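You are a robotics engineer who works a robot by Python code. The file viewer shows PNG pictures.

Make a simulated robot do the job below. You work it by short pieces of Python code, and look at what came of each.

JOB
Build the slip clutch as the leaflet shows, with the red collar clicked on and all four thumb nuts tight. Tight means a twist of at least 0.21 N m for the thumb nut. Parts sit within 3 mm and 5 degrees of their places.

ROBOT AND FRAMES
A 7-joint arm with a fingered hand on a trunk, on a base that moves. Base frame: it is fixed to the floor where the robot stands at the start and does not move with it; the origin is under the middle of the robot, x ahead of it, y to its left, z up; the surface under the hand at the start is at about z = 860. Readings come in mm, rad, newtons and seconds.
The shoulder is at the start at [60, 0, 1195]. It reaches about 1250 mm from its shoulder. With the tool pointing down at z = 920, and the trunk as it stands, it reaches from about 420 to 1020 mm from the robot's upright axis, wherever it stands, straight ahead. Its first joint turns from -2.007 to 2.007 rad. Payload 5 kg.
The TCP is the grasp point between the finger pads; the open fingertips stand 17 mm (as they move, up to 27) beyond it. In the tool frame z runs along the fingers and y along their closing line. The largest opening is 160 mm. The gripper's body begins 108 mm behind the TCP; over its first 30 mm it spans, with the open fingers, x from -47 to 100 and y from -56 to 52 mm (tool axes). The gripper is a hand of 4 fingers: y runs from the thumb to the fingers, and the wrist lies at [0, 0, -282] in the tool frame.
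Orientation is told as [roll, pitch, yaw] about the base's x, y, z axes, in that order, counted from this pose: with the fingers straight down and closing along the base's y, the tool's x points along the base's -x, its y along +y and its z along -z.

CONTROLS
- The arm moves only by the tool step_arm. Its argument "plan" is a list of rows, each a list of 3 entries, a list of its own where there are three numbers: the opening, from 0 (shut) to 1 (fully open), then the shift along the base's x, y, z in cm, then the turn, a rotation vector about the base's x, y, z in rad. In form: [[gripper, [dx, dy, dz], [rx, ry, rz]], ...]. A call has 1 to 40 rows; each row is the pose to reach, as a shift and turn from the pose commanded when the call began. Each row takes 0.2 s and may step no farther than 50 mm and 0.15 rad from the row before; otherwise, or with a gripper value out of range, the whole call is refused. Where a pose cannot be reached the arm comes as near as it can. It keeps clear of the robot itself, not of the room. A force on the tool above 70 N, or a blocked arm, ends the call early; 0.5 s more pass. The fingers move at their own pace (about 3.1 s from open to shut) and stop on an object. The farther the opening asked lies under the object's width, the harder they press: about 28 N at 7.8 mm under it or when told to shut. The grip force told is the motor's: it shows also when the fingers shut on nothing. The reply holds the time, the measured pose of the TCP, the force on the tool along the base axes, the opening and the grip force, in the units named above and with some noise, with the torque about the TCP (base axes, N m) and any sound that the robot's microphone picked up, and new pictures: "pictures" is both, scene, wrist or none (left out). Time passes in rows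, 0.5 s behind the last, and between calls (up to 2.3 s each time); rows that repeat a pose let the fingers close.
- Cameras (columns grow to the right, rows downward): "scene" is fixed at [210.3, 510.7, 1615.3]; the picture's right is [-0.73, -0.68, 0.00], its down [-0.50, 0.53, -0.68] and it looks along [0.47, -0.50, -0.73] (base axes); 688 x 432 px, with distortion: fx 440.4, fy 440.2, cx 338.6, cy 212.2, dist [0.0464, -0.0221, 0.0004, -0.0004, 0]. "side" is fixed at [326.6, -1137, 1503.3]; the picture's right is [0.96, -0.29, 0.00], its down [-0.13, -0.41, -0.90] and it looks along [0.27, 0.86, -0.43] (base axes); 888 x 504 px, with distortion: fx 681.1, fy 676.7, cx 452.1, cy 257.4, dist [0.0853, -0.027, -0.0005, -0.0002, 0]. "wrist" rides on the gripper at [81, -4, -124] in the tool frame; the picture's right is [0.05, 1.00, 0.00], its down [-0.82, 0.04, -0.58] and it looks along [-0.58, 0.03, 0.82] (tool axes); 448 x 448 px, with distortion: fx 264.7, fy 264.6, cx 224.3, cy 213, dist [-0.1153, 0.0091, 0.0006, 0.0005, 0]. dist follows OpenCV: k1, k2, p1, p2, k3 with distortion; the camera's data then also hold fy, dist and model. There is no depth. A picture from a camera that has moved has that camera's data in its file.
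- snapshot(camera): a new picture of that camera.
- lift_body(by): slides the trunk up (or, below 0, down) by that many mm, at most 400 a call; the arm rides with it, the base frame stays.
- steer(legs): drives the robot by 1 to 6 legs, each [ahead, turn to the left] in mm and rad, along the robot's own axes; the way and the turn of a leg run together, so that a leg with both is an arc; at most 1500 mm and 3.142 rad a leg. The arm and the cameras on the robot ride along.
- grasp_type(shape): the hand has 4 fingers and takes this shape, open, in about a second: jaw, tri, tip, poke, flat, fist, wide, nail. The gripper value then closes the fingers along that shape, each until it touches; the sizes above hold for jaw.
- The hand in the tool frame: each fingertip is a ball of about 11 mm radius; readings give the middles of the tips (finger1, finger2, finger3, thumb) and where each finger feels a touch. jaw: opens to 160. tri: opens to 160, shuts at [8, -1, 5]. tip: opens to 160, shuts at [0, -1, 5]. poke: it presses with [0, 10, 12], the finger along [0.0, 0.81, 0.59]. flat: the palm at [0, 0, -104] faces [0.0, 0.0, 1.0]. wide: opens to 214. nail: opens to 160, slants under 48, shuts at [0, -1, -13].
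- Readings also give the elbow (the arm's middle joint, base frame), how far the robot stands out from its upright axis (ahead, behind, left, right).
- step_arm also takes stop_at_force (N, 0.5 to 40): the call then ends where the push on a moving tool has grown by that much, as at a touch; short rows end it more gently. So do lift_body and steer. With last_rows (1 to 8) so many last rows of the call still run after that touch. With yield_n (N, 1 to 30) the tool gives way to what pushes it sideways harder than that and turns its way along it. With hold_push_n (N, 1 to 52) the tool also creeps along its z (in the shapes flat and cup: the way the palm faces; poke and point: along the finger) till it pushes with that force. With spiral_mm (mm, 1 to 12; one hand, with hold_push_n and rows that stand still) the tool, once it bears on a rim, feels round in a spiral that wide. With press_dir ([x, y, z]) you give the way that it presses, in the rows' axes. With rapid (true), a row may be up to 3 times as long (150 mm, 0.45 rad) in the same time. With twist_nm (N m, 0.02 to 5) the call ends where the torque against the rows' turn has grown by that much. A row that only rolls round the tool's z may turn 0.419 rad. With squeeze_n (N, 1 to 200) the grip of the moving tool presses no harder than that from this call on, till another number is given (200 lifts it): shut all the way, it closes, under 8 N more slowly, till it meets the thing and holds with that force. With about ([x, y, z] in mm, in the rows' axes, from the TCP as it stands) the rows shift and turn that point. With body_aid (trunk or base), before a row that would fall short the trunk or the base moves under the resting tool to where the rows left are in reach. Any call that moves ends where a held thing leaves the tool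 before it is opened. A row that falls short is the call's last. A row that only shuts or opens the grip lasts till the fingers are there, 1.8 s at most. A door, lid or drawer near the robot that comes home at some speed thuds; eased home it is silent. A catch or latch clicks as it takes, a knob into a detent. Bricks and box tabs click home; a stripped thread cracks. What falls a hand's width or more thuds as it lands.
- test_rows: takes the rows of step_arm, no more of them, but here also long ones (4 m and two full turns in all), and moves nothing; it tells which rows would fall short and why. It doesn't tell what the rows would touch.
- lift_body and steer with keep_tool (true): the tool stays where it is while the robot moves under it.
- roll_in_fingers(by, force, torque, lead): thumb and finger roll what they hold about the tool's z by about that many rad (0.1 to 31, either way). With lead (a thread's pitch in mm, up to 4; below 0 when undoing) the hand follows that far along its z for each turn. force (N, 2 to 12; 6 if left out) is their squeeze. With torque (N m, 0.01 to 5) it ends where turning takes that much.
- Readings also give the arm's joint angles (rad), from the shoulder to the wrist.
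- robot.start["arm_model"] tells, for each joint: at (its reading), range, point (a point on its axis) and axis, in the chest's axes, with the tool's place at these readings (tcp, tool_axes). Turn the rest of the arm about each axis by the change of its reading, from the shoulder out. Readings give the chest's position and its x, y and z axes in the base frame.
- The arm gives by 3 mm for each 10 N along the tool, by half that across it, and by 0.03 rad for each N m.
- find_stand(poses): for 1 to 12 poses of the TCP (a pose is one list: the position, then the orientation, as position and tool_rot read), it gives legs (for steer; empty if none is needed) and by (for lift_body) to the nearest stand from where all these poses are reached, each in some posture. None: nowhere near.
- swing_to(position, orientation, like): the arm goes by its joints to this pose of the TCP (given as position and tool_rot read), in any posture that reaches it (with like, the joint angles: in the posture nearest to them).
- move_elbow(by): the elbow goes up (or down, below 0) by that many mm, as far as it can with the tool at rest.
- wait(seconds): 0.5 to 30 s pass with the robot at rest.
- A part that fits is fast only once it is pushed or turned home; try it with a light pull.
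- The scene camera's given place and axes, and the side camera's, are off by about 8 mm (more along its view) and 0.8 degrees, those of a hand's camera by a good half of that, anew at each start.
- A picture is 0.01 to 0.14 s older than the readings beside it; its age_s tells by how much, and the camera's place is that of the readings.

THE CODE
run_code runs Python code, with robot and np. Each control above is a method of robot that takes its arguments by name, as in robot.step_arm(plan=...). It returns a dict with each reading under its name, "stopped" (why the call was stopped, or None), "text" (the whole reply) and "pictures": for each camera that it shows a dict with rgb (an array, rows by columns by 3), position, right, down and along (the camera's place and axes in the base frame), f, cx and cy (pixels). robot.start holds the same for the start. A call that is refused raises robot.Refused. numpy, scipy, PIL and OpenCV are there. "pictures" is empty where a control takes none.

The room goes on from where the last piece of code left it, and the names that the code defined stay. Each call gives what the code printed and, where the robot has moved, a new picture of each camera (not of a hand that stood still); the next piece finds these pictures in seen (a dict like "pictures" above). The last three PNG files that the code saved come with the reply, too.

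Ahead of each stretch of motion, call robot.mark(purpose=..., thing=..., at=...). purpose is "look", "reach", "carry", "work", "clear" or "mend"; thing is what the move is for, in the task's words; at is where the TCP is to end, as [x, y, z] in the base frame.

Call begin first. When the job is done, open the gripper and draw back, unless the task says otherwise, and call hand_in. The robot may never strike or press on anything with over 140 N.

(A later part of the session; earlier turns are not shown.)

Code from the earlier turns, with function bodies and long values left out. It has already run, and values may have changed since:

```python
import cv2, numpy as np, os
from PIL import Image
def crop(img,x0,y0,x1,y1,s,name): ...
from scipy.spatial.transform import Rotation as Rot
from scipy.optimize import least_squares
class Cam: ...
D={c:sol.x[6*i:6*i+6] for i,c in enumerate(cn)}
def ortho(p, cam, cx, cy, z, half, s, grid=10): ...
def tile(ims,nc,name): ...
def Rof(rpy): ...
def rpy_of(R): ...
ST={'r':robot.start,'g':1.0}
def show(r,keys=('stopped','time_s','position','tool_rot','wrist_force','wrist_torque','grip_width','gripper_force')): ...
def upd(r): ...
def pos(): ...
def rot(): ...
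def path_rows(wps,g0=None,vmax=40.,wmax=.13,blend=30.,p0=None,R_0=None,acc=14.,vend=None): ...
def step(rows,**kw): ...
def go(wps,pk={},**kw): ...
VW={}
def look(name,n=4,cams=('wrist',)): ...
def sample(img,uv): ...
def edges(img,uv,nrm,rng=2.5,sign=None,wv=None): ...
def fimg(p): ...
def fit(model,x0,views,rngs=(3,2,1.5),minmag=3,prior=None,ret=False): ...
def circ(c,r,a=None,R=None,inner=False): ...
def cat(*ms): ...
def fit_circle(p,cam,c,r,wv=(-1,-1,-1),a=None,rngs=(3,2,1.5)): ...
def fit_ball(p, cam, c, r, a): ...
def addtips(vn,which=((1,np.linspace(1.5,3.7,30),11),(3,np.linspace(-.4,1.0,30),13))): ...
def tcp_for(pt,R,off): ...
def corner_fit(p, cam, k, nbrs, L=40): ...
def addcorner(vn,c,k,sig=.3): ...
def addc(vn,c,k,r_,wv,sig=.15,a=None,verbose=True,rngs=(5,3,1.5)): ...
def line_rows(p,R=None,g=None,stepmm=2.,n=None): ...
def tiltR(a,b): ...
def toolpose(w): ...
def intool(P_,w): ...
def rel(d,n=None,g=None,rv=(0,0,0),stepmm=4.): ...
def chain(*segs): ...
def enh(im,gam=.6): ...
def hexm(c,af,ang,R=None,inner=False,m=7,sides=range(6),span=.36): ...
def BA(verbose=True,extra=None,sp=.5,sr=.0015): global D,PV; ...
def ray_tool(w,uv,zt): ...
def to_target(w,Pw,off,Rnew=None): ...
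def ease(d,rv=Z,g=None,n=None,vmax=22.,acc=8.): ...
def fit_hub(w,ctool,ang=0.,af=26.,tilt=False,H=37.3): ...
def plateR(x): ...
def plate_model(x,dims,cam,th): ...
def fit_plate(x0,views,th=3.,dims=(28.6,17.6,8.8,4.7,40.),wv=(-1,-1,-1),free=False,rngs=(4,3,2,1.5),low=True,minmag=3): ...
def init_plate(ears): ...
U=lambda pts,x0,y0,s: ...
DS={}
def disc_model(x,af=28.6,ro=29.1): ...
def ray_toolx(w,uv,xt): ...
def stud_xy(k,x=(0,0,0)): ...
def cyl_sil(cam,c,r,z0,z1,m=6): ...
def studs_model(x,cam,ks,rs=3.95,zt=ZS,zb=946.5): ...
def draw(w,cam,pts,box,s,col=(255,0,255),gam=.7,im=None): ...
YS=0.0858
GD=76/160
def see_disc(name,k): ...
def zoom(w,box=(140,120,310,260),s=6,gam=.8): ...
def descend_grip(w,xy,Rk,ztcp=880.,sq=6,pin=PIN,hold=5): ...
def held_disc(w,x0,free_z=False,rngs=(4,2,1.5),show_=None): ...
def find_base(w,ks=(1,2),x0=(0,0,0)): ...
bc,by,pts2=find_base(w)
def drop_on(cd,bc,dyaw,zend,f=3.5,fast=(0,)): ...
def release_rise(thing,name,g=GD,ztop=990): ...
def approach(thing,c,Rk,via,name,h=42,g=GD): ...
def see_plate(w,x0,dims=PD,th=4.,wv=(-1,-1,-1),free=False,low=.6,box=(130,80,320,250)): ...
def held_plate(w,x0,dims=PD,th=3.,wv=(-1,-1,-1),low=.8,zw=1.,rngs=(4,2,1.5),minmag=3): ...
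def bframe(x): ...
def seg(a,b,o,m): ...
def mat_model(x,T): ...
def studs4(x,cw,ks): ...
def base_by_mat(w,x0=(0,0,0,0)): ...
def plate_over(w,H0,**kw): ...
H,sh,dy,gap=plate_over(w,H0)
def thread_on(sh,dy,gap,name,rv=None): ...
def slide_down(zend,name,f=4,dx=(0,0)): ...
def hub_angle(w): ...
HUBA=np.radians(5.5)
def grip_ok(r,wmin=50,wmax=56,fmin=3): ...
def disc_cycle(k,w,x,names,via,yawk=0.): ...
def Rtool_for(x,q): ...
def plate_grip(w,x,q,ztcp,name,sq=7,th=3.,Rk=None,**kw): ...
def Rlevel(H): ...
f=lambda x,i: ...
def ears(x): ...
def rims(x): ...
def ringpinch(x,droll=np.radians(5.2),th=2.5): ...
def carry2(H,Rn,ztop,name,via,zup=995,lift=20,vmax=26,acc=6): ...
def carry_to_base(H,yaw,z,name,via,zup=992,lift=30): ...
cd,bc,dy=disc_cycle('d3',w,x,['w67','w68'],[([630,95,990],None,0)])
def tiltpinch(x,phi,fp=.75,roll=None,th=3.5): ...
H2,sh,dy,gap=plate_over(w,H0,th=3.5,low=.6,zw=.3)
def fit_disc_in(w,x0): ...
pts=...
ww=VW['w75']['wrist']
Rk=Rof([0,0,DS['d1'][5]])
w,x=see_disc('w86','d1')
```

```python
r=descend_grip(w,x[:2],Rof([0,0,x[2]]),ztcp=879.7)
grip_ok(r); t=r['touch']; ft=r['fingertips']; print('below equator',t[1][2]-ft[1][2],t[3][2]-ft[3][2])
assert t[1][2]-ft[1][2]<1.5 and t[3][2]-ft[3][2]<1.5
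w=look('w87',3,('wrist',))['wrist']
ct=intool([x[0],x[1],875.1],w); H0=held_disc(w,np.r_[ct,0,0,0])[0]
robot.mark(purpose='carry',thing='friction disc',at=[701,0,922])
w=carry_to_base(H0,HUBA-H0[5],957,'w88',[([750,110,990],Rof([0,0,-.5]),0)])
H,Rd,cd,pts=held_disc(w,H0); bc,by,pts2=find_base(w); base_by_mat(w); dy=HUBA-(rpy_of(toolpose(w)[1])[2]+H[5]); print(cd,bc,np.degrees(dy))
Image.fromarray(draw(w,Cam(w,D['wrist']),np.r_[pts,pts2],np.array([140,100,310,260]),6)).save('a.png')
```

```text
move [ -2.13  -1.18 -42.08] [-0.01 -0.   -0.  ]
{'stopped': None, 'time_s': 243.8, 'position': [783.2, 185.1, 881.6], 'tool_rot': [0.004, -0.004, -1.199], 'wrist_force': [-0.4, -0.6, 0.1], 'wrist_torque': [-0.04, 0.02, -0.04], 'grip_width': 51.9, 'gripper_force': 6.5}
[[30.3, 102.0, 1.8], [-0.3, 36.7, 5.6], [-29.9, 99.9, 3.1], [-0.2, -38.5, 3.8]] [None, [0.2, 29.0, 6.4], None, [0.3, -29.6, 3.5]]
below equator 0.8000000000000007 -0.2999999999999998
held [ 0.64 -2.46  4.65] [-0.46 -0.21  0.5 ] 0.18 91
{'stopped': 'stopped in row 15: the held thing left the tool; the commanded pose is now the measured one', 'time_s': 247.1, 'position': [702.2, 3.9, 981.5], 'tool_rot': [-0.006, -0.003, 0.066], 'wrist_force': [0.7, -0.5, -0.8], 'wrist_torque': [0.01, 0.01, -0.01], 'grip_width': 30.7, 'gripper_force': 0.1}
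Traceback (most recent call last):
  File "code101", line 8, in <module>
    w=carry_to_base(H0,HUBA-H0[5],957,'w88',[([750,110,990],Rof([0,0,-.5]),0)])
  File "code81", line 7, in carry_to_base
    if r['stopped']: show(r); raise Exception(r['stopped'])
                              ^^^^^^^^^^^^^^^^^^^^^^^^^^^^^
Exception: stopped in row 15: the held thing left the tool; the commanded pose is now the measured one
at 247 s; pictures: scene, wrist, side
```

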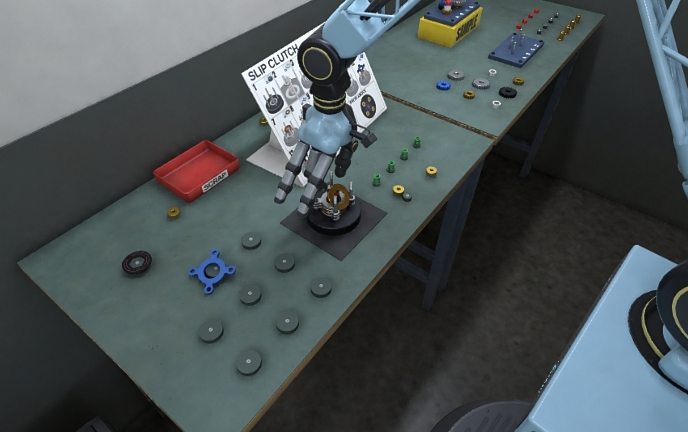

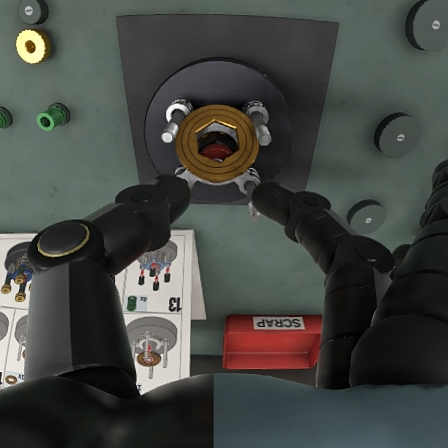

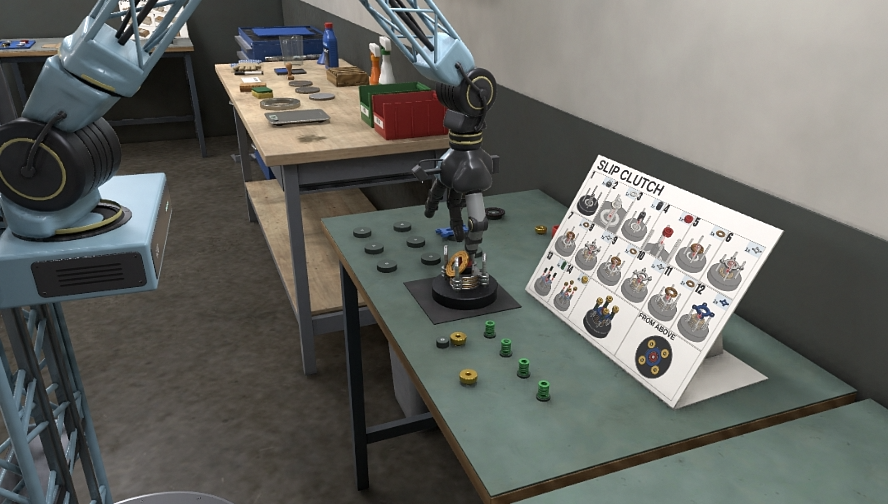

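```python
print(ST['r'].get('heard'), ST['r']['text'][-600:])
v=look('w89',6,('wrist','side','scene')); w=v['wrist']
Image.fromarray(zoom(w,(150,80,290,220),7)).save('a.png'); crop(v['side']['rgb'],430,225,505,305,12,'b.png'); crop(v['scene']['rgb'],300,170,370,240,13,'c.png')
```

```text
None rce: 0.1
shape: tip
fingertips: [[29.5, 123.6, -14.0], [0.3, 25.2, 6.9], [-29.9, 124.2, -14.5], [0.0, -30.2, 3.9]]
joint angles: [0.3, 0.62, 0.401, 1.857, -0.354, 0.731, -1.335]
elbow: [373.1, -76.3, 1579.5]
joints allow a turn about the tool's z of: [5.585, -2.269]
trunk travel left (down, up): [-550.0, 440.0]
robot x, y, heading: [-0.4, -1.0, 0.004]
stands out: [766.0, 310.0, 350.0, 350.0]
chest position: [1.2, -1.4, 1194.6]
chest axes: [[1.0, 0.0, -0.0005], [0.0, 1.0, 0.0001], [0.0005, -0.0001, 1.0]]
stopped in row 15: the held thing left the tool; the commanded pose is now the measured one
at 248 s; pictures: a.png, b.png, c.png
```

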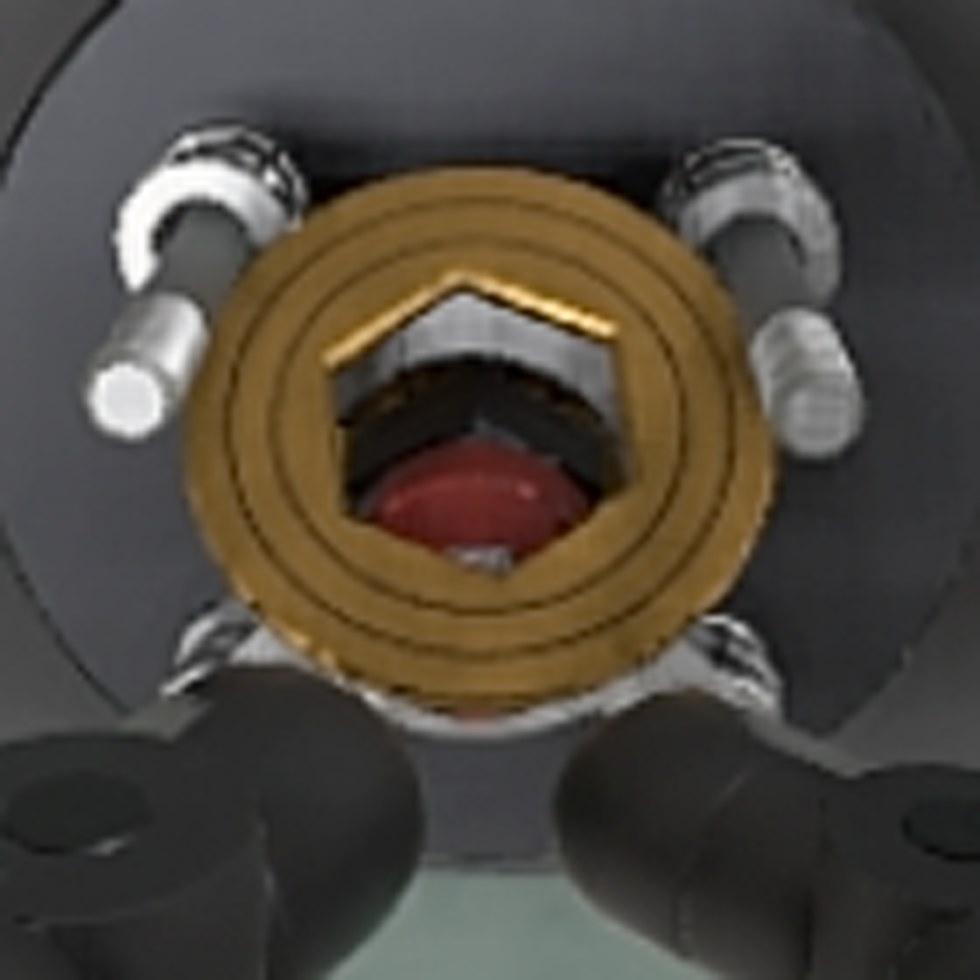

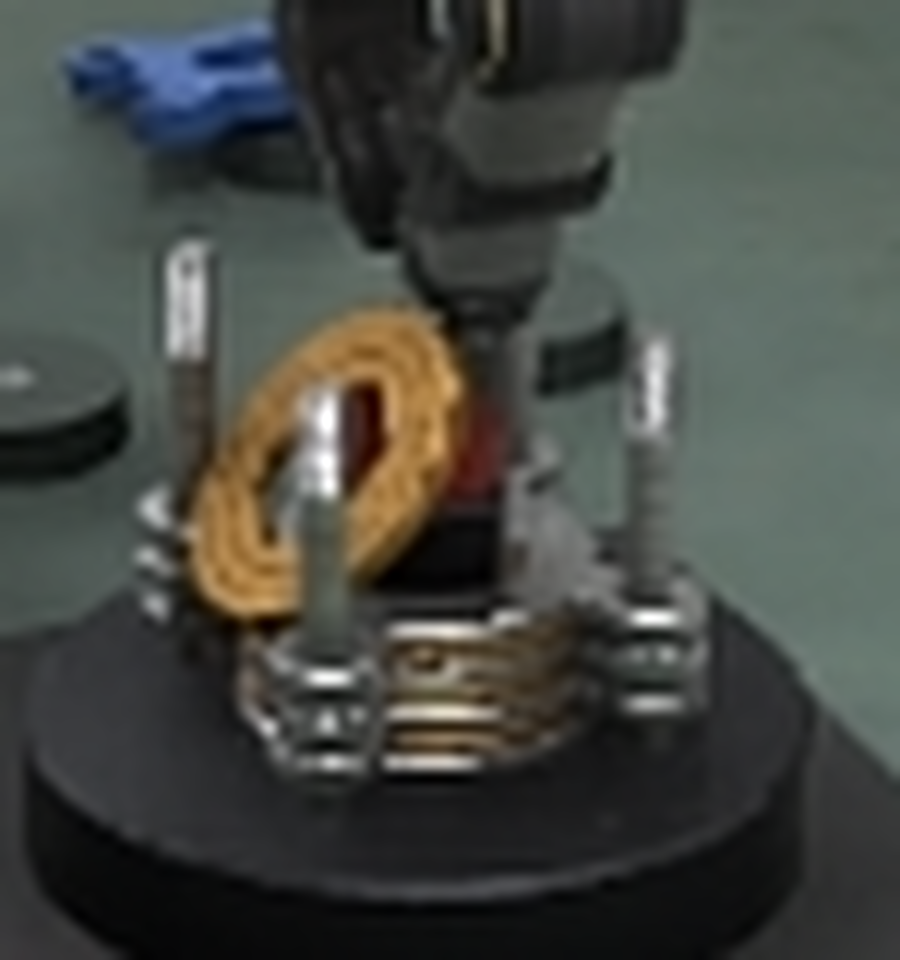

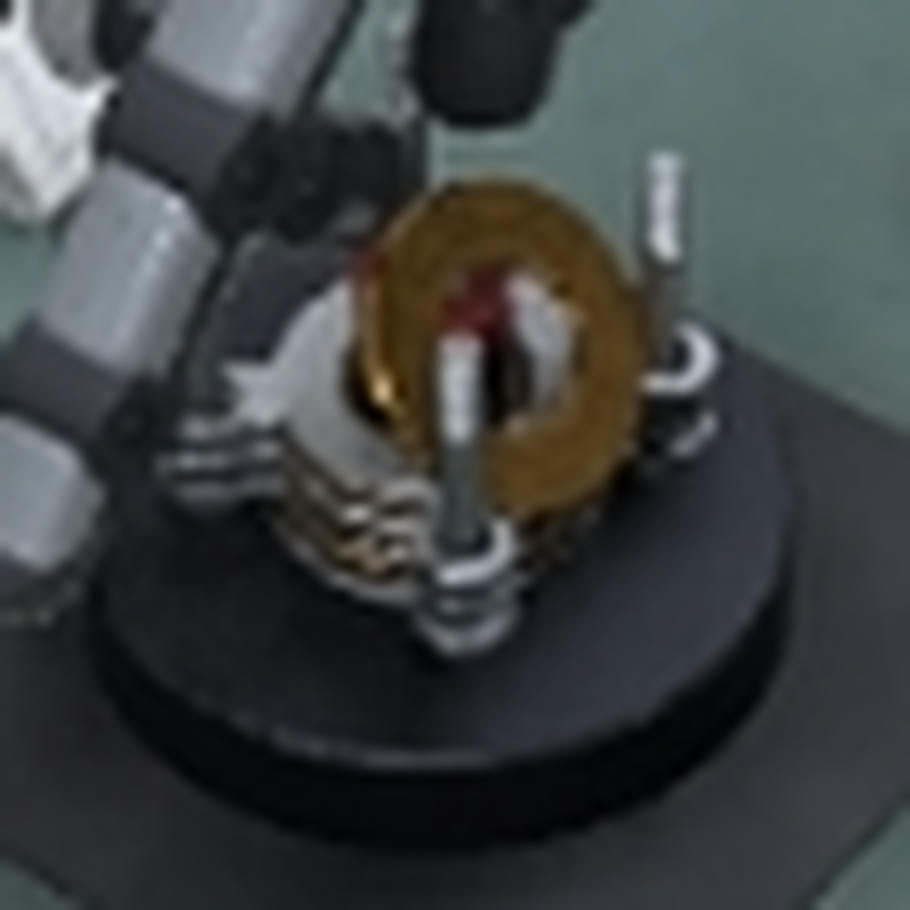

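```python
cw=Cam(w,D['wrist']); xb=base_by_mat(w); Rb_,cb_=bframe(xb); print(cb_)
def dR(x): return Rot.from_rotvec([x[3],x[4],0]).as_matrix()
def dmodel(x,n=48):
    R=dR(x); return cat(circ(x[:3],28.9,np.linspace(0,2*np.pi,n,endpoint=False),R),hexm(x[:3],28.85,x[5],R,inner=True,m=9)),R
x0=np.r_[686,-4,937,0.06,-0.75,0.25]
# corners of the hex on the top face, picked in the zoomed picture
pk=np.array([[460,270],[322,355],[343,520],[505,578],[638,485],[617,322]])/7-.5+[150,80]
def hexpts(x):
    a=x[5]+np.pi+np.array([0,1,2,3,4,5])*np.pi/3; return x[:3]+(dR(x)@(np.c_[np.cos(a),np.sin(a),0*a]*28.85/2/np.cos(np.pi/6)).T).T
print(cw.proj(hexpts(x0)).round(1),pk.round(1))
s=least_squares(lambda x:(cw.proj(hexpts(x))-pk).ravel(),x0); print(s.x[:3],np.degrees(s.x[3:]),np.abs(s.fun).max())
def f(x,i):
    (P_,T_,O_),R=dmodel(x); return P_,T_,O_,(-1,0,1)
xd,e,n=fit(f,s.x,[(fimg(w),cw)],(4,2,1.5)); print(xd[:3],np.degrees(xd[3:]),e,n)
pts=f(xd,0)[0]
Image.fromarray(draw(w,cw,pts,np.array([150,80,290,220]),7)).save('a.png')
sd=VW['w89']['side']; sc=VW['w89']['scene']
Image.fromarray(draw(sd,Cam(sd,D['side']),pts,np.array([430,225,505,305]),12)).save('b.png')
Image.fromarray(draw(sc,Cam(sc,D['scene']),pts,np.array([300,170,370,240]),13)).save('c.png')
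```

```text
mat [0.22 0.11 0.18] -0.06 0.13 80
[701.92  -2.34   0.18]
[[214.1 119.8]
 [194.6 133.6]
 [197.6 156.7]
 [220.8 165.7]
 [240.4 151.1]
 [236.6 128.3]] [[215.2 118.1]
 [195.5 130.2]
 [198.5 153.8]
 [221.6 162.1]
 [240.6 148.8]
 [237.6 125.5]]
[684.8   -3.6  934.69] [  3.01 -44.59  13.65] 0.6094000932326935
[686.28  -3.67 932.7 ] [  4.35 -45.37  17.92] 0.26491043099207234 92
at 248 s; pictures: a.png, b.png, c.png
```

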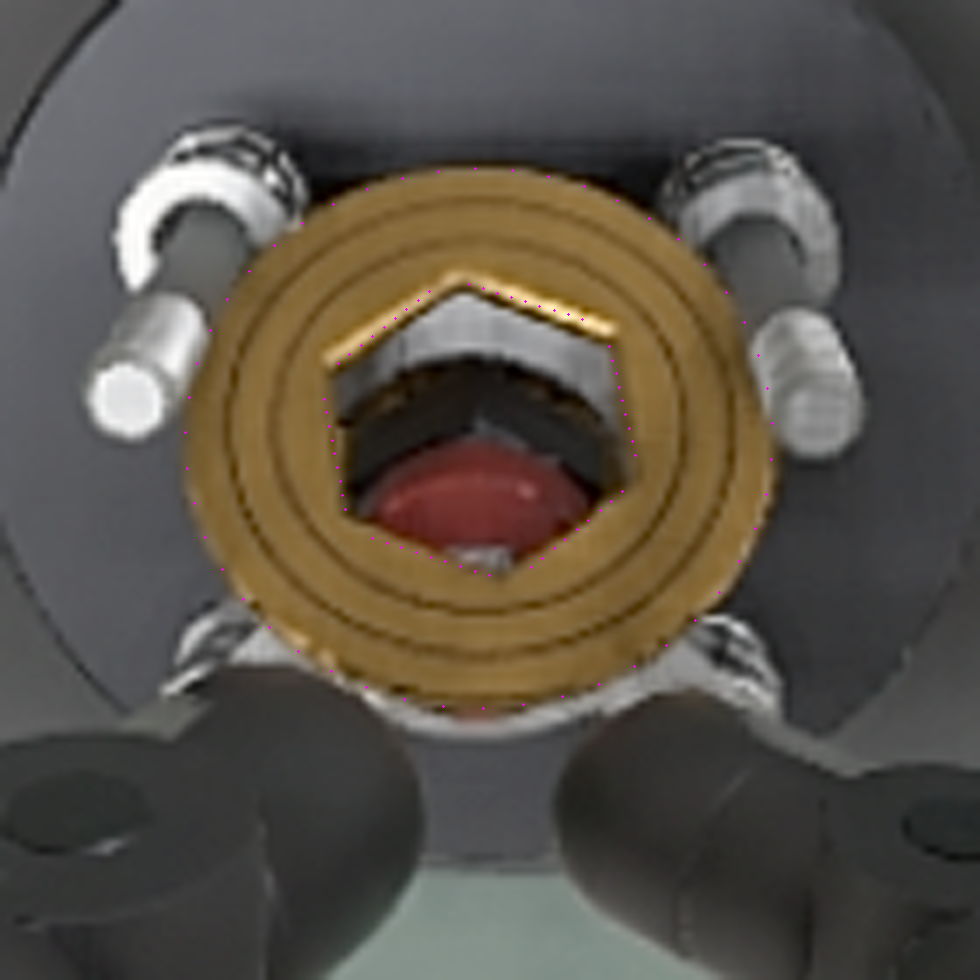

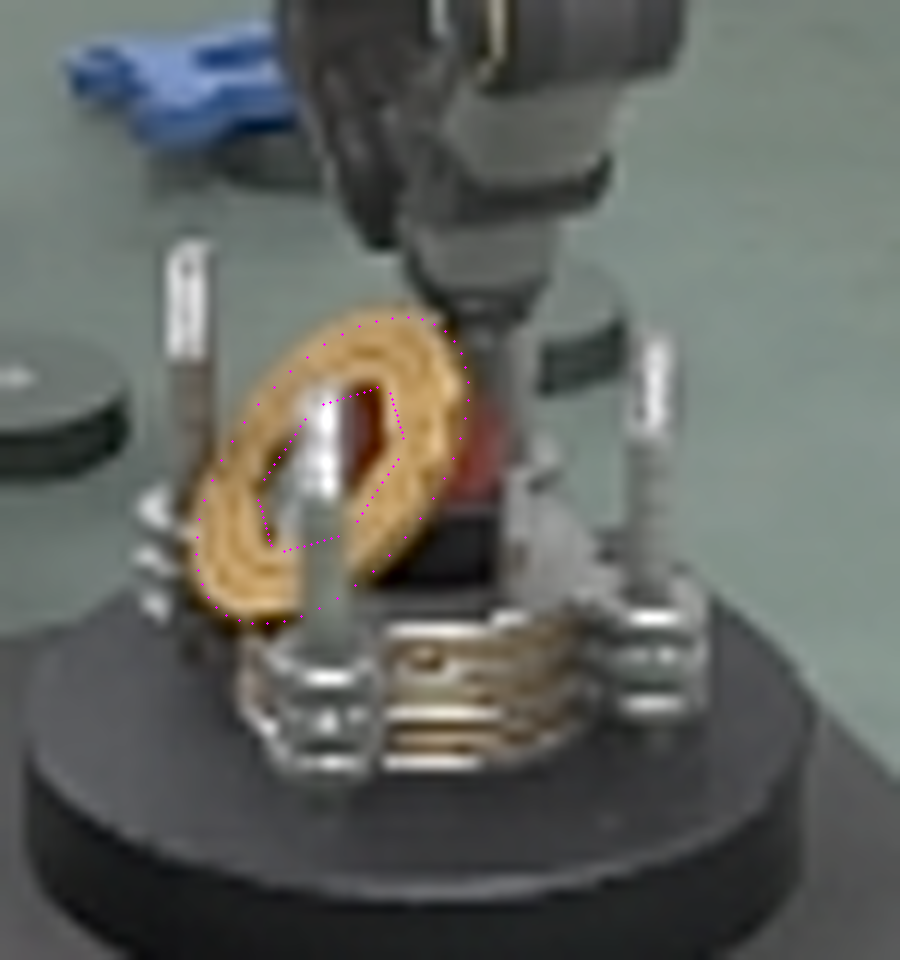

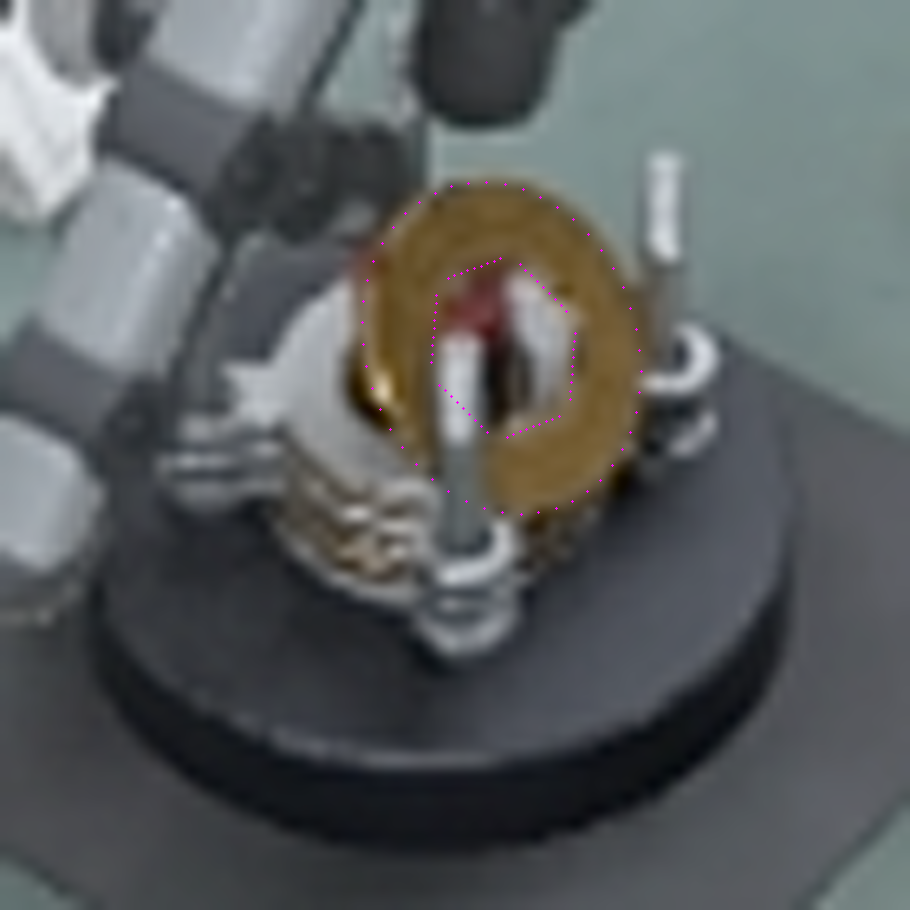

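```python
PIND=np.array([-1.2,-2.6,4.2])   # top-face centre of a well-held disc, in the tool frame by picture
xd0=np.r_[686.0,-3.65,933.2,xd[3:5],np.radians(16)]
Rk=dR(xd0)@Rof([0,0,YS]); tc=tcp_for(xd0[:3],Rk,PIND); print(rpy_of(Rk),tc)
p=pos(); G=74/160
hov=tc+[0,0,26]
wps=[(np.r_[(p[:2]+hov[:2])/2,988],Rot.from_rotvec(Rot.from_matrix(Rk@rot().T).as_rotvec()*.55).as_matrix()@rot(),G),(tc+[0,0,44],Rk,G),(hov,Rk,G)]
rows=path_rows(wps,blend=14,vmax=24); print(len(rows)); print(np.array([np.r_[r_[0]*160,r_[1],r_[2]] for r_ in rows]).round(2))
e=rows[-1]
print(robot.test_rows(plan=rows+[[e[0],list(np.array(e[1])+[0,0,-2.6]),e[2]]])['text'])
```

```text
[ 0.01 -0.8   0.08] [681.95  -1.41 935.3 ]
8
[[11.99 -0.16 -0.04  0.11  0.01 -0.07  0.  ]
 [32.54 -0.45 -0.12  0.29  0.02 -0.19  0.01]
 [53.08 -0.73 -0.19  0.47  0.03 -0.31  0.01]
 [70.57 -1.02 -0.27  0.58  0.04 -0.43  0.01]
 [74.   -1.35 -0.35  0.36  0.05 -0.55  0.01]
 [74.   -1.69 -0.44  0.06  0.06 -0.67  0.02]
 [74.   -2.02 -0.53 -0.72  0.07 -0.79  0.02]
 [74.   -2.03 -0.53 -2.02  0.07 -0.79  0.02]]
every row is in reach
fingertips at the last pose, as now bent (base frame): [[639.0, 120.0, 926.0], [686.0, 11.0, 931.0], [682.0, 123.0, 968.0], [686.0, -18.0, 932.0]]
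at 248 s; pictures: scene, wrist, side
```

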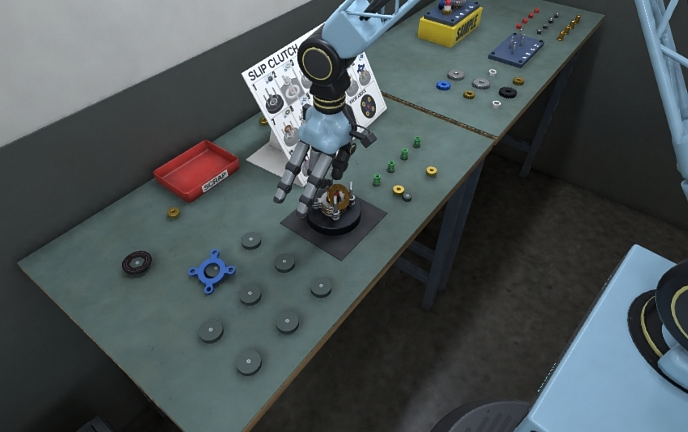

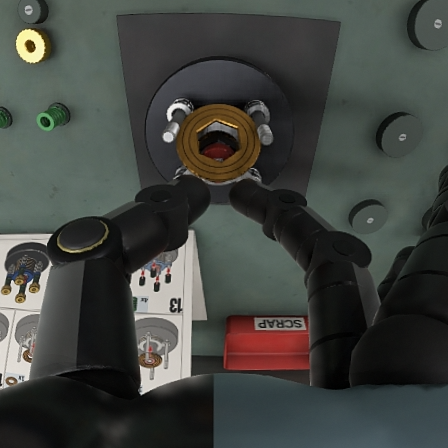

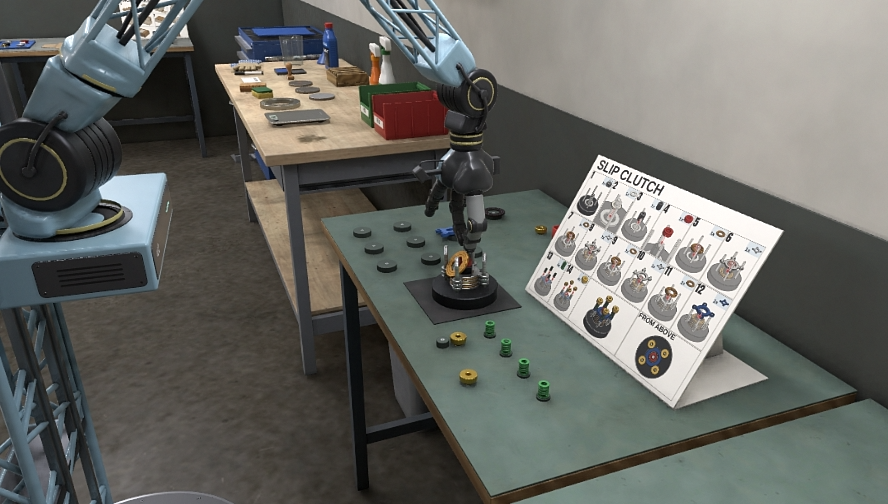

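```python
robot.mark(purpose='mend',thing='friction disc',at=list(tc))
p=pos(); hov=tc+[0,0,18]; d=hov-p; rv=Rot.from_matrix(Rk@rot().T).as_rotvec()
fr=[.07,.2,.37,.54,.71,.86,.96,1,1,1,1]; zz=[1,3,4,4,4,3,0,-6,-15,-23,d[2]]
rows=[[G,np.r_[d[:2]*a,z]/10,rv*a] for a,z in zip(fr,zz)]
r=step(rows); r=upd(robot.wait(seconds=.5)); show(r); print(r['fingertips'],r.get('touch'),r['text'][-480:])
v=look('w90',5,('wrist','side','scene')); w=v['wrist']; cw=Cam(w,D['wrist'])
pts=dmodel(xd0)[0][0]
Image.fromarray(draw(w,cw,pts,np.array([140,90,310,250]),6)).save('a.png')
crop(v['side']['rgb'],400,205,505,305,9,'b.png')
```

```text
{'stopped': None, 'time_s': 251.2, 'position': [681.5, 1.0, 952.2], 'tool_rot': [0.009, -0.791, 0.08], 'wrist_force': [0.7, 0.9, -0.1], 'wrist_torque': [-0.01, 0.02, -0.02], 'grip_width': 73.2, 'gripper_force': 0.1}
[[30.0, 124.2, -15.8], [0.4, 47.5, 6.1], [-29.9, 124.2, -14.5], [0.1, -48.6, 4.2]] None 
grip_width: 73.2
gripper_force: 0.1
shape: tip
fingertips: [[30.0, 124.2, -15.8], [0.4, 47.5, 6.1], [-29.9, 124.2, -14.5], [0.1, -48.6, 4.2]]
joint angles: [-0.126, 0.56, -0.19, 2.412, -0.274, -0.637, -1.358]
elbow: [362.2, 32.0, 1594.6]
trunk travel left (down, up): [-550.0, 440.0]
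robot x, y, heading: [-0.3, -1.0, 0.004]
stands out: [710.0, 310.0, 350.0, 350.0]
chest position: [-0.6, 0.2, 1193.6]
chest axes: [[1.0, 0.0, -0.0001], [0.0, 1.0, -0.0001], [0.0001, 0.0001, 1.0]]
at 251 s; pictures: scene, wrist, side, a.png, b.png
```

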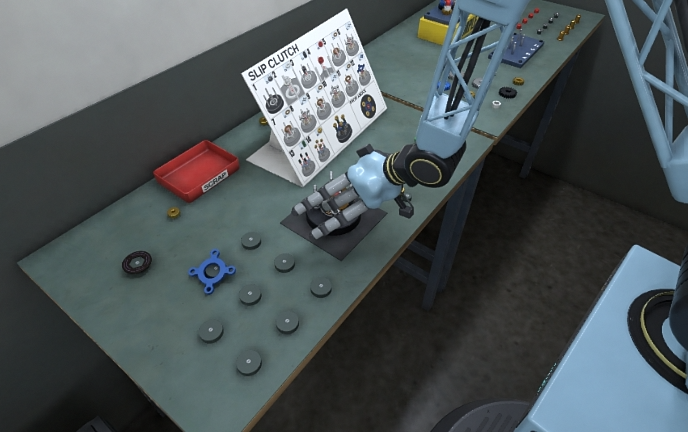

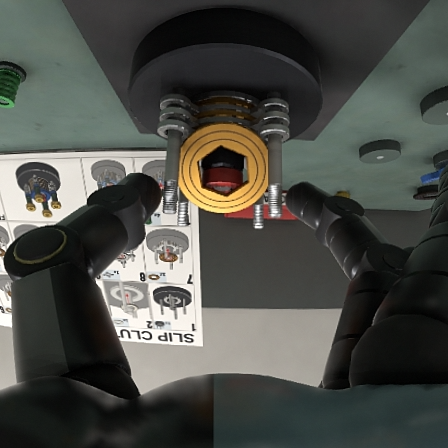

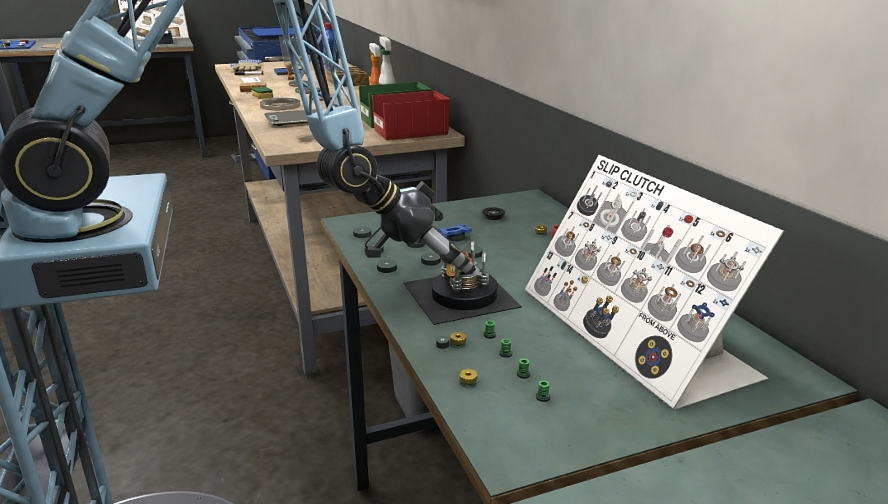

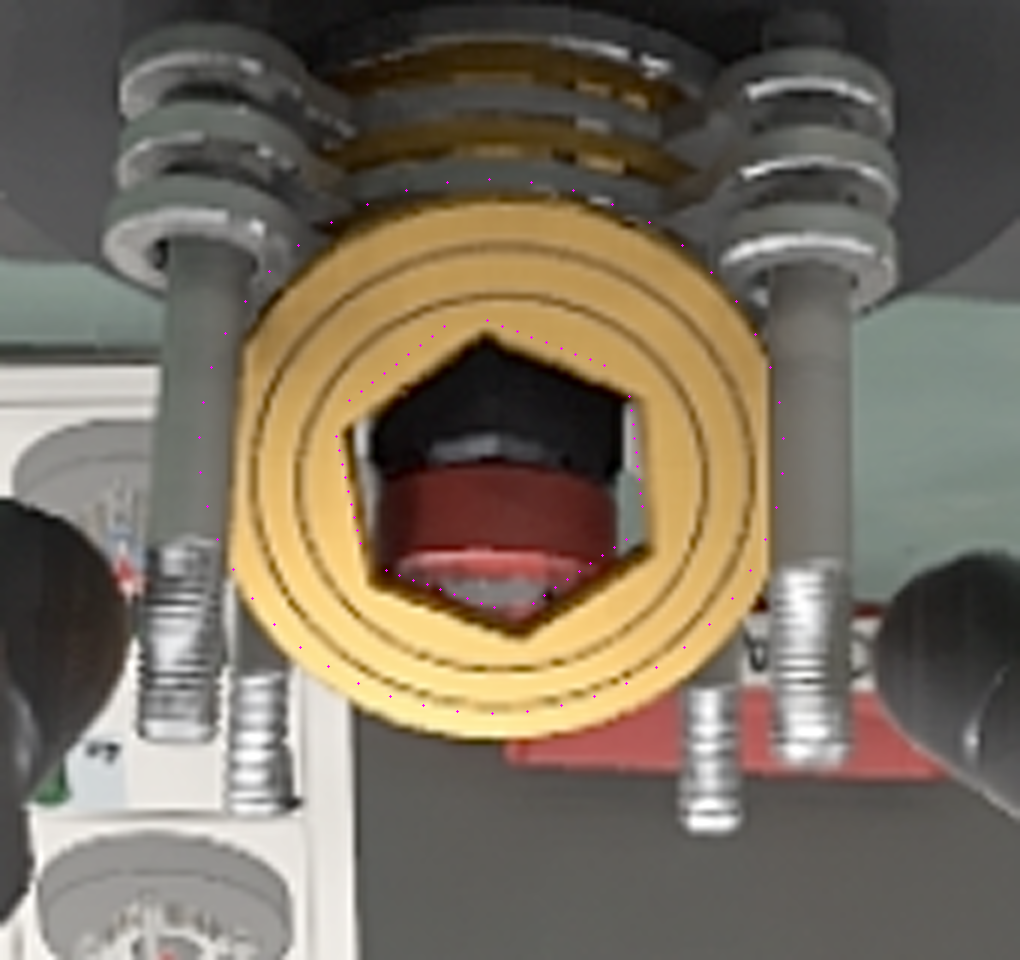

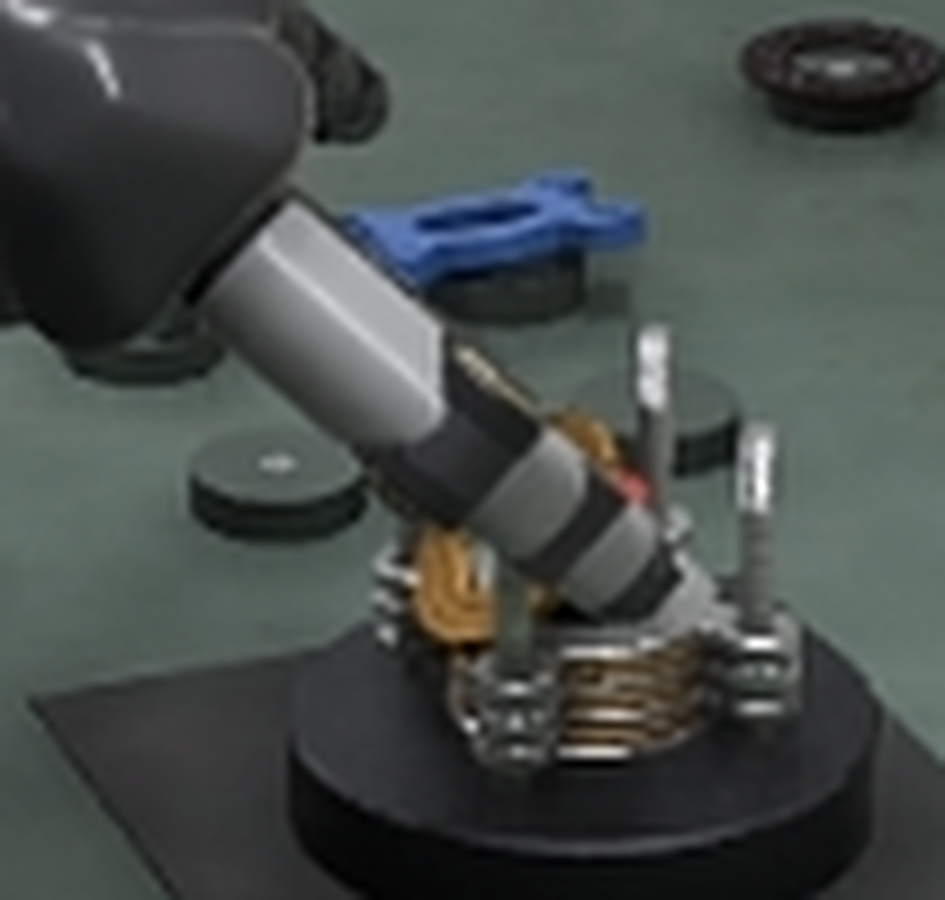

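```python
p_,R_=toolpose(w)
c0=intool(xd0[:3]+[0,1.2,2.3],w)
H,Rd,cd,pts=held_disc(w,np.r_[c0,0,0,np.radians(11)],free_z=True,rngs=(5,3,2,1.5)); print(cd,Rd[:,2])
Image.fromarray(draw(w,cw,pts,np.array([140,90,310,250]),6)).save('a.png')
# free z without prior
H_,Rd_,cd_,pts=held_disc(w,H+[0,0,3,0,0,0],free_z=True,rngs=(5,3,2,1.5))
H_,Rd_,cd_,pts=held_disc(w,H-[0,0,3,0,0,0],free_z=True,rngs=(5,3,2,1.5))
```

```text
held [ 9.96 -2.98 14.88] [-0.99 -2.51  9.01] 0.14 83
[687.24  -2.45 935.22] [-0.74 -0.05  0.67]
held [ 9.88 -2.97 15.07] [-0.97 -2.7   9.06] 0.15 83
held [ 9.99 -2.98 14.82] [-0.99 -2.45  9.06] 0.15 82
at 251 s; pictures: a.png
```

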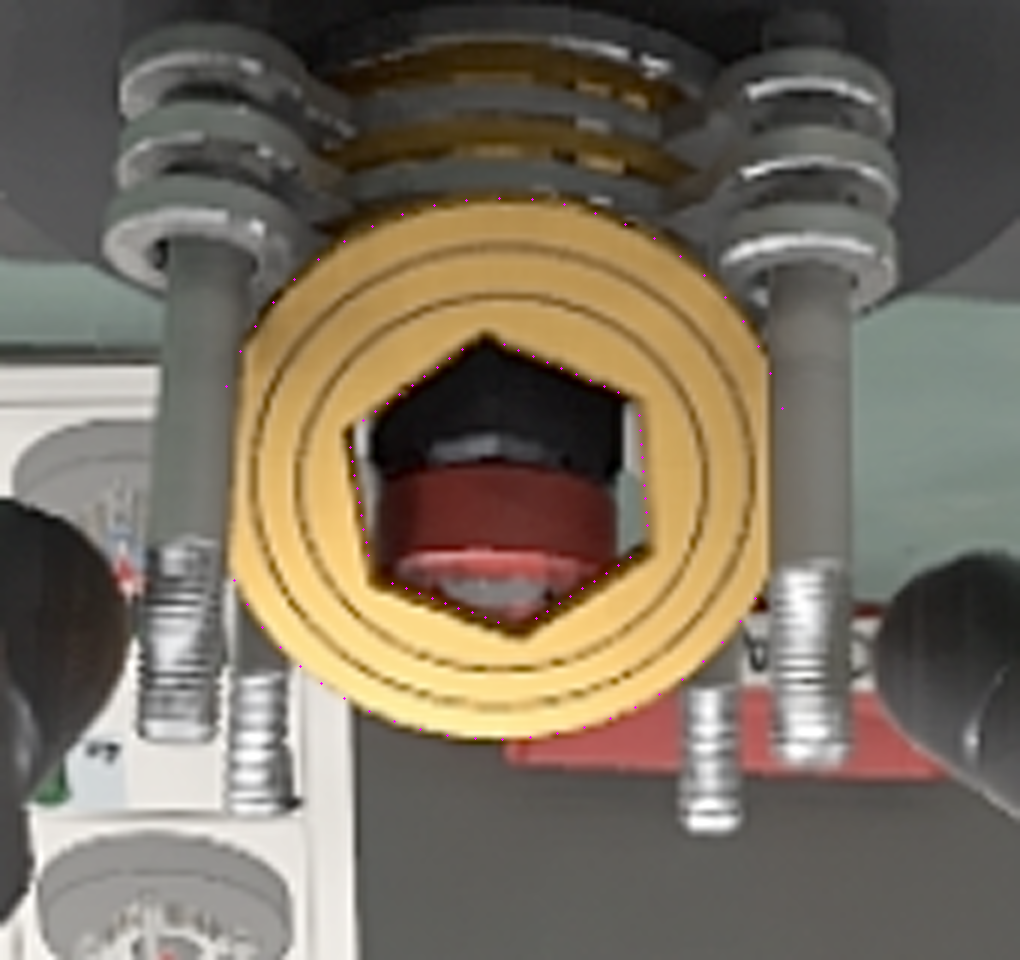

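```python
print([k for k in VW.keys()][-50:])
for nm in ['w67','w68','w87']:
    for dz in (-2,2):
        print(nm,end=' '); held_disc(VW[nm]['wrist'],np.r_[-1.2,-2.5,4.7+dz,0,0,0],free_z=True,rngs=(5,3,2,1.5))
tile([zoom(VW[n]['wrist'],(140,130,310,250),5) for n in ['w67','w68','w87']],2,'a.png')
```

```text
['w39', 'w40', 'w41', 'w42', 'w43', 'w44', 'w45', 'w46', 'w47', 'w48', 'w49', 'w50', 'w51', 'w52', 'w53', 'w54', 'w55', 'w57', 'w58', 'w59', 'w60', 'w61', 'w62', 'w63', 'w64', 'w65', 'w66', 'w67', 'w68', 'w69', 'w70', 'w71', 'w72', 'w73', 'w74', 'w75', 'w76', 'w77', 'w78', 'w79', 'w80', 'w81', 'w82', 'w83', 'w84', 'w85', 'w86', 'w87', 'w89', 'w90']
w67 held [-2.19 -2.41  6.17] [-0.8  -0.7   0.32] 0.2 102
w67 held [-2.26 -2.42  6.29] [-0.78 -0.83  0.34] 0.19 102
w68 held [-2.37 -2.63  6.55] [-0.47  0.13  0.18] 0.18 103
w68 held [-2.4  -2.63  6.59] [-0.45  0.1   0.18] 0.17 103
w87 held [ 0.63 -2.44  4.66] [-0.46 -0.2  -0.02] 0.18 89
w87 held [ 0.6  -2.44  4.73] [-0.46 -0.29 -0.02] 0.17 89
at 251 s; pictures: a.png
```

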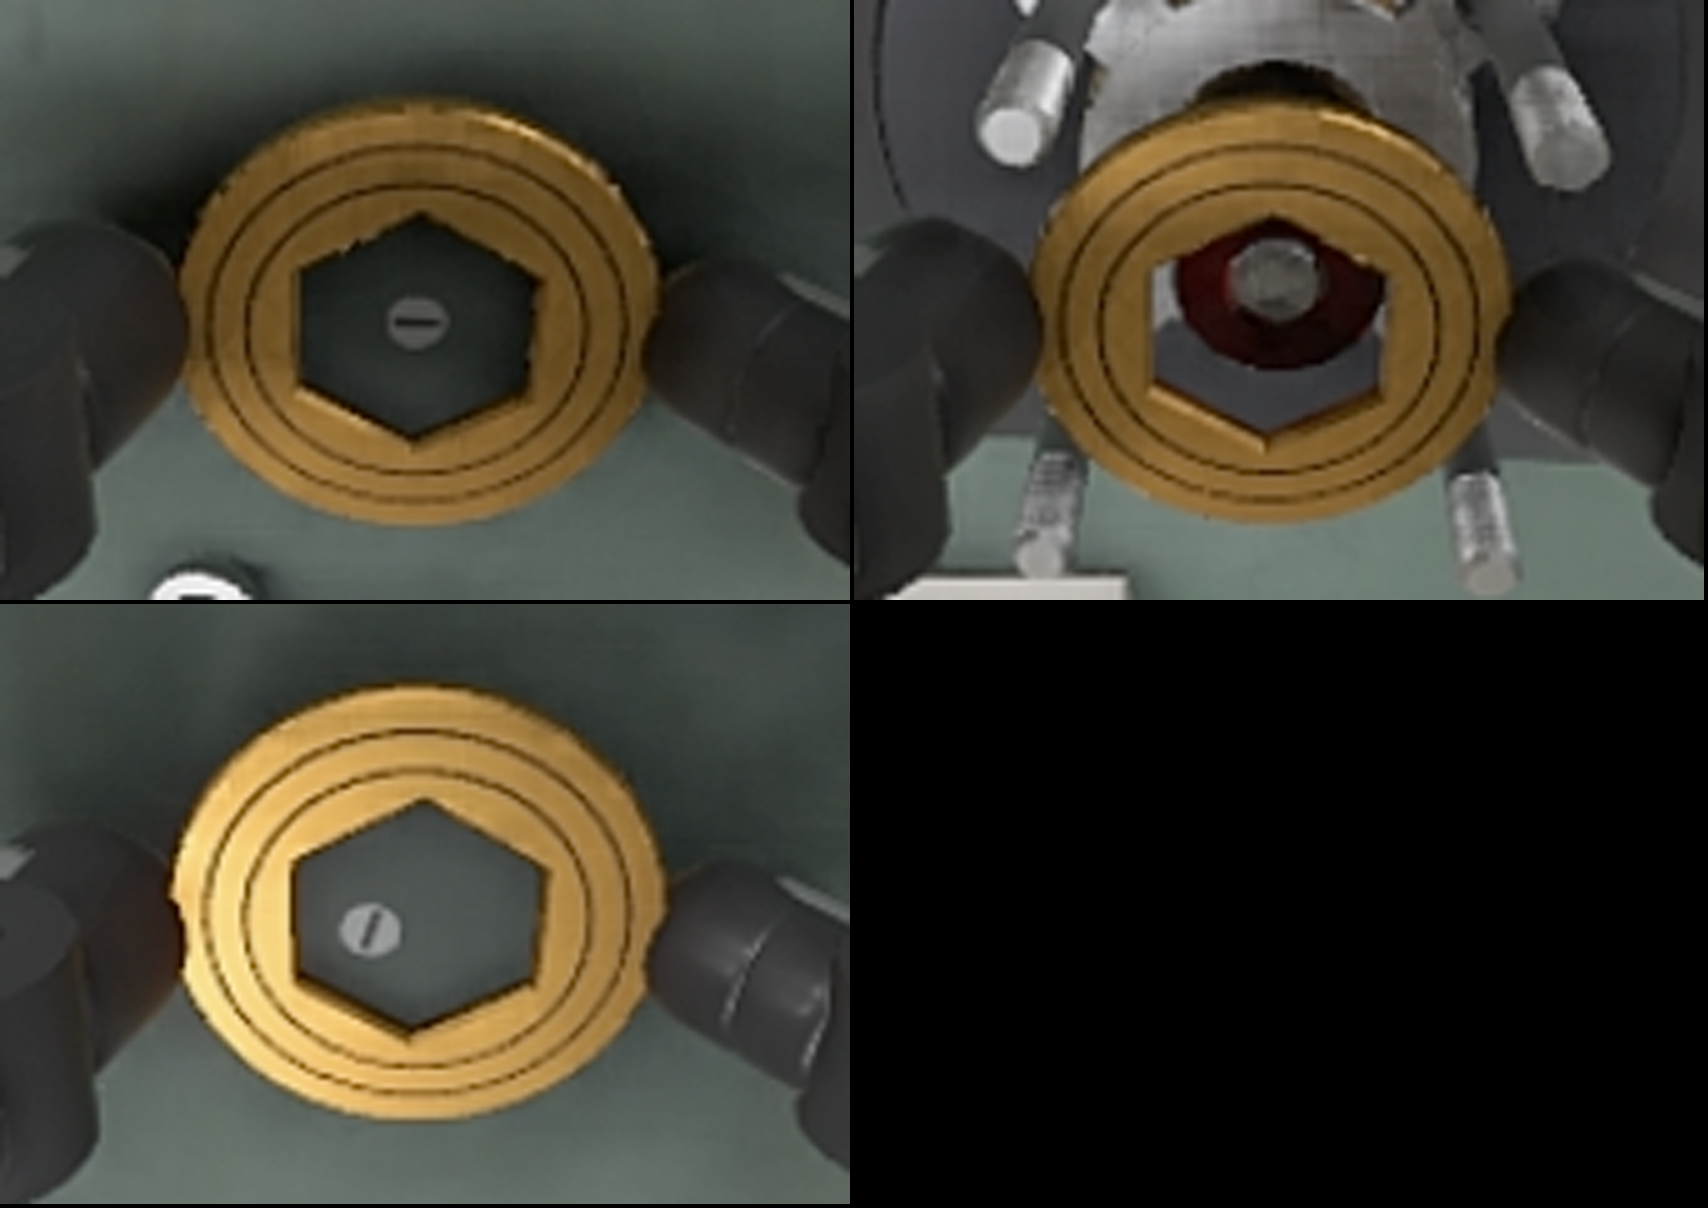

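```python
for nm in list(VW.keys())[-75:-28]:
    ww=VW[nm].get('wrist')
    if ww is None or ww.get('tips') is None: continue
    t=np.array(ww['tips']); 
    if abs(t[1][1]-t[3][1]-76)<2.5:
        px=ww['rgb'][170,200].astype(int)
        print(nm,ww['tcp'].round(0),px,t[1],t[3])
        if px[0]>px[2]+30:
            held_disc(ww,np.r_[-1.2,-2.5,4.7,0,0,0]); held_disc(ww,np.r_[-1.2,-2.5,4.7,0,0,0],free_z=True,rngs=(5,3,2,1.5))
        else:
            try: held_plate(ww,np.r_[-1.2,-2.5,4,0,0,0],zw=.05,th=3.5,low=.6,rngs=(6,4,2,1.5))
            except Exception as e: print(e)
```

```text
w39 [561. 366. 879.] [98 68 29] [ 0.1 35.9  5.9] [  0.  -40.2   4. ]
held [-0.41 -2.99  4.7 ] [-0.57 -1.01 -0.19] 0.21 103
held [-0.32 -2.99  4.53] [-0.59 -0.83 -0.16] 0.21 103
w40 [701.   2. 956.] [106  74  33] [ 0.1 35.9  5.9] [  0.  -40.2   4. ]
held [-0.48 -3.1   4.7 ] [-0.59 -1.58 -0.01] 0.18 103
held [-0.53 -3.11  4.8 ] [-0.6  -1.67  0.01] 0.18 103
w41 [700.  -0. 908.] [99 73 37] [-0.2 37.6  5.7] [ -0.1 -38.9   3.9]
held [-0.42 -2.41  4.7 ] [-0.71 -3.46  0.52] 0.22 63
held [ 0.42 -2.6   3.23] [-0.16 -1.56 -0.69] 0.25 65
w44 [662. 381. 880.] [130 130 128] [-0.7 37.   5.7] [  0.4 -39.3   4.4]
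held [ 0.13 -2.    3.18] [-0.32  0.19  0.26] 0.22 140
w45 [701.  -1. 975.] [123 122 120] [-0.7 37.   5.7] [  0.4 -39.3   4.4]
held [ 0.15 -2.02  3.38] [-0.49  0.19  0.27] 0.36 125
w46 [702.  -1. 962.] [119 118 114] [-0.7 37.   5.7] [  0.4 -39.3   4.4]
held [ 0.21 -1.78  3.78] [-0.67  2.06  0.17] 0.36 113
w47 [702.  -0. 907.] [86 85 85] [-0.7 37.   5.7] [  0.4 -39.3   4.4]
held [ 0.79 -1.84  3.24] [-0.25  2.06  0.25] 0.37 102
w50 [668. 276. 880.] [108  74  28] [-0.1 37.7  5.6] [ -0.5 -38.    4.4]
held [-0.82 -1.56  4.7 ] [-0.96 -0.33  0.13] 0.2 103
held [-1.03 -1.56  5.08] [-0.96 -0.68  0.14] 0.19 103
w51 [704.  -1. 958.] [123  86  36] [-0.1 37.7  5.6] [ -0.5 -38.    4.4]
held [-0.93 -1.54  4.7 ] [-0.98 -0.28 -0.39] 0.14 102
held [-1.23 -1.54  5.29] [-0.98 -0.85 -0.34] 0.18 101
w52 [701.  -2. 907.] [109  76  32] [-0.1 37.7  5.6] [ -0.5 -38.    4.4]
held [-1.08 -1.55  4.7 ] [-0.33 -0.27 -0.29] 0.24 66
held [-1.2  -1.55  4.92] [-0.35 -0.54 -0.27] 0.24 66
w55 [570. 253. 882.] [164 165 166] [-0.2 36.2  5.7] [ -0.1 -39.    4.3]
held [-0.17 -2.37  5.94] [-0.34 -0.67  0.12] 0.29 124
at 251 s; pictures: none, as the robot has not moved
```

```python
PIND=np.array([-0.9,-2.6,4.0])
w=VW['w90']['wrist']; p_,R_=toolpose(w)
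d=R_@(H[:3]-PIND); print(d)
r=step(ease(d,g=70/160,vmax=5,acc=4),stop_at_force=3); show(r); print(r.get('touch'))
w=look('w91',5,('wrist',))['wrist']; cw=Cam(w,D['wrist'])
H,Rd,cd,pts=held_disc(w,np.r_[PIND,H[3:]],free_z=True,rngs=(5,3,2,1.5)); H,Rd,cd,pts=held_disc(w,H,free_z=True,rngs=(3,2,1.5))
Image.fromarray(draw(w,cw,pts,np.array([140,110,310,270]),6)).save('a.png')
```

```text
[  0.1   -0.25 -15.38]
{'stopped': None, 'time_s': 252.5, 'position': [681.0, -2.0, 937.4], 'tool_rot': [0.009, -0.791, 0.08], 'wrist_force': [0.2, 0.2, 0.3], 'wrist_torque': [-0.01, 0.01, -0.01], 'grip_width': 69.1, 'gripper_force': 0.0}
None
held [-1.09 -2.6   4.99] [ 1.41 -9.01  9.56] 0.16 79
held [-1.12 -2.59  5.05] [ 1.34 -9.08  9.54] 0.15 78
at 252 s; pictures: scene, wrist, side, a.png
```

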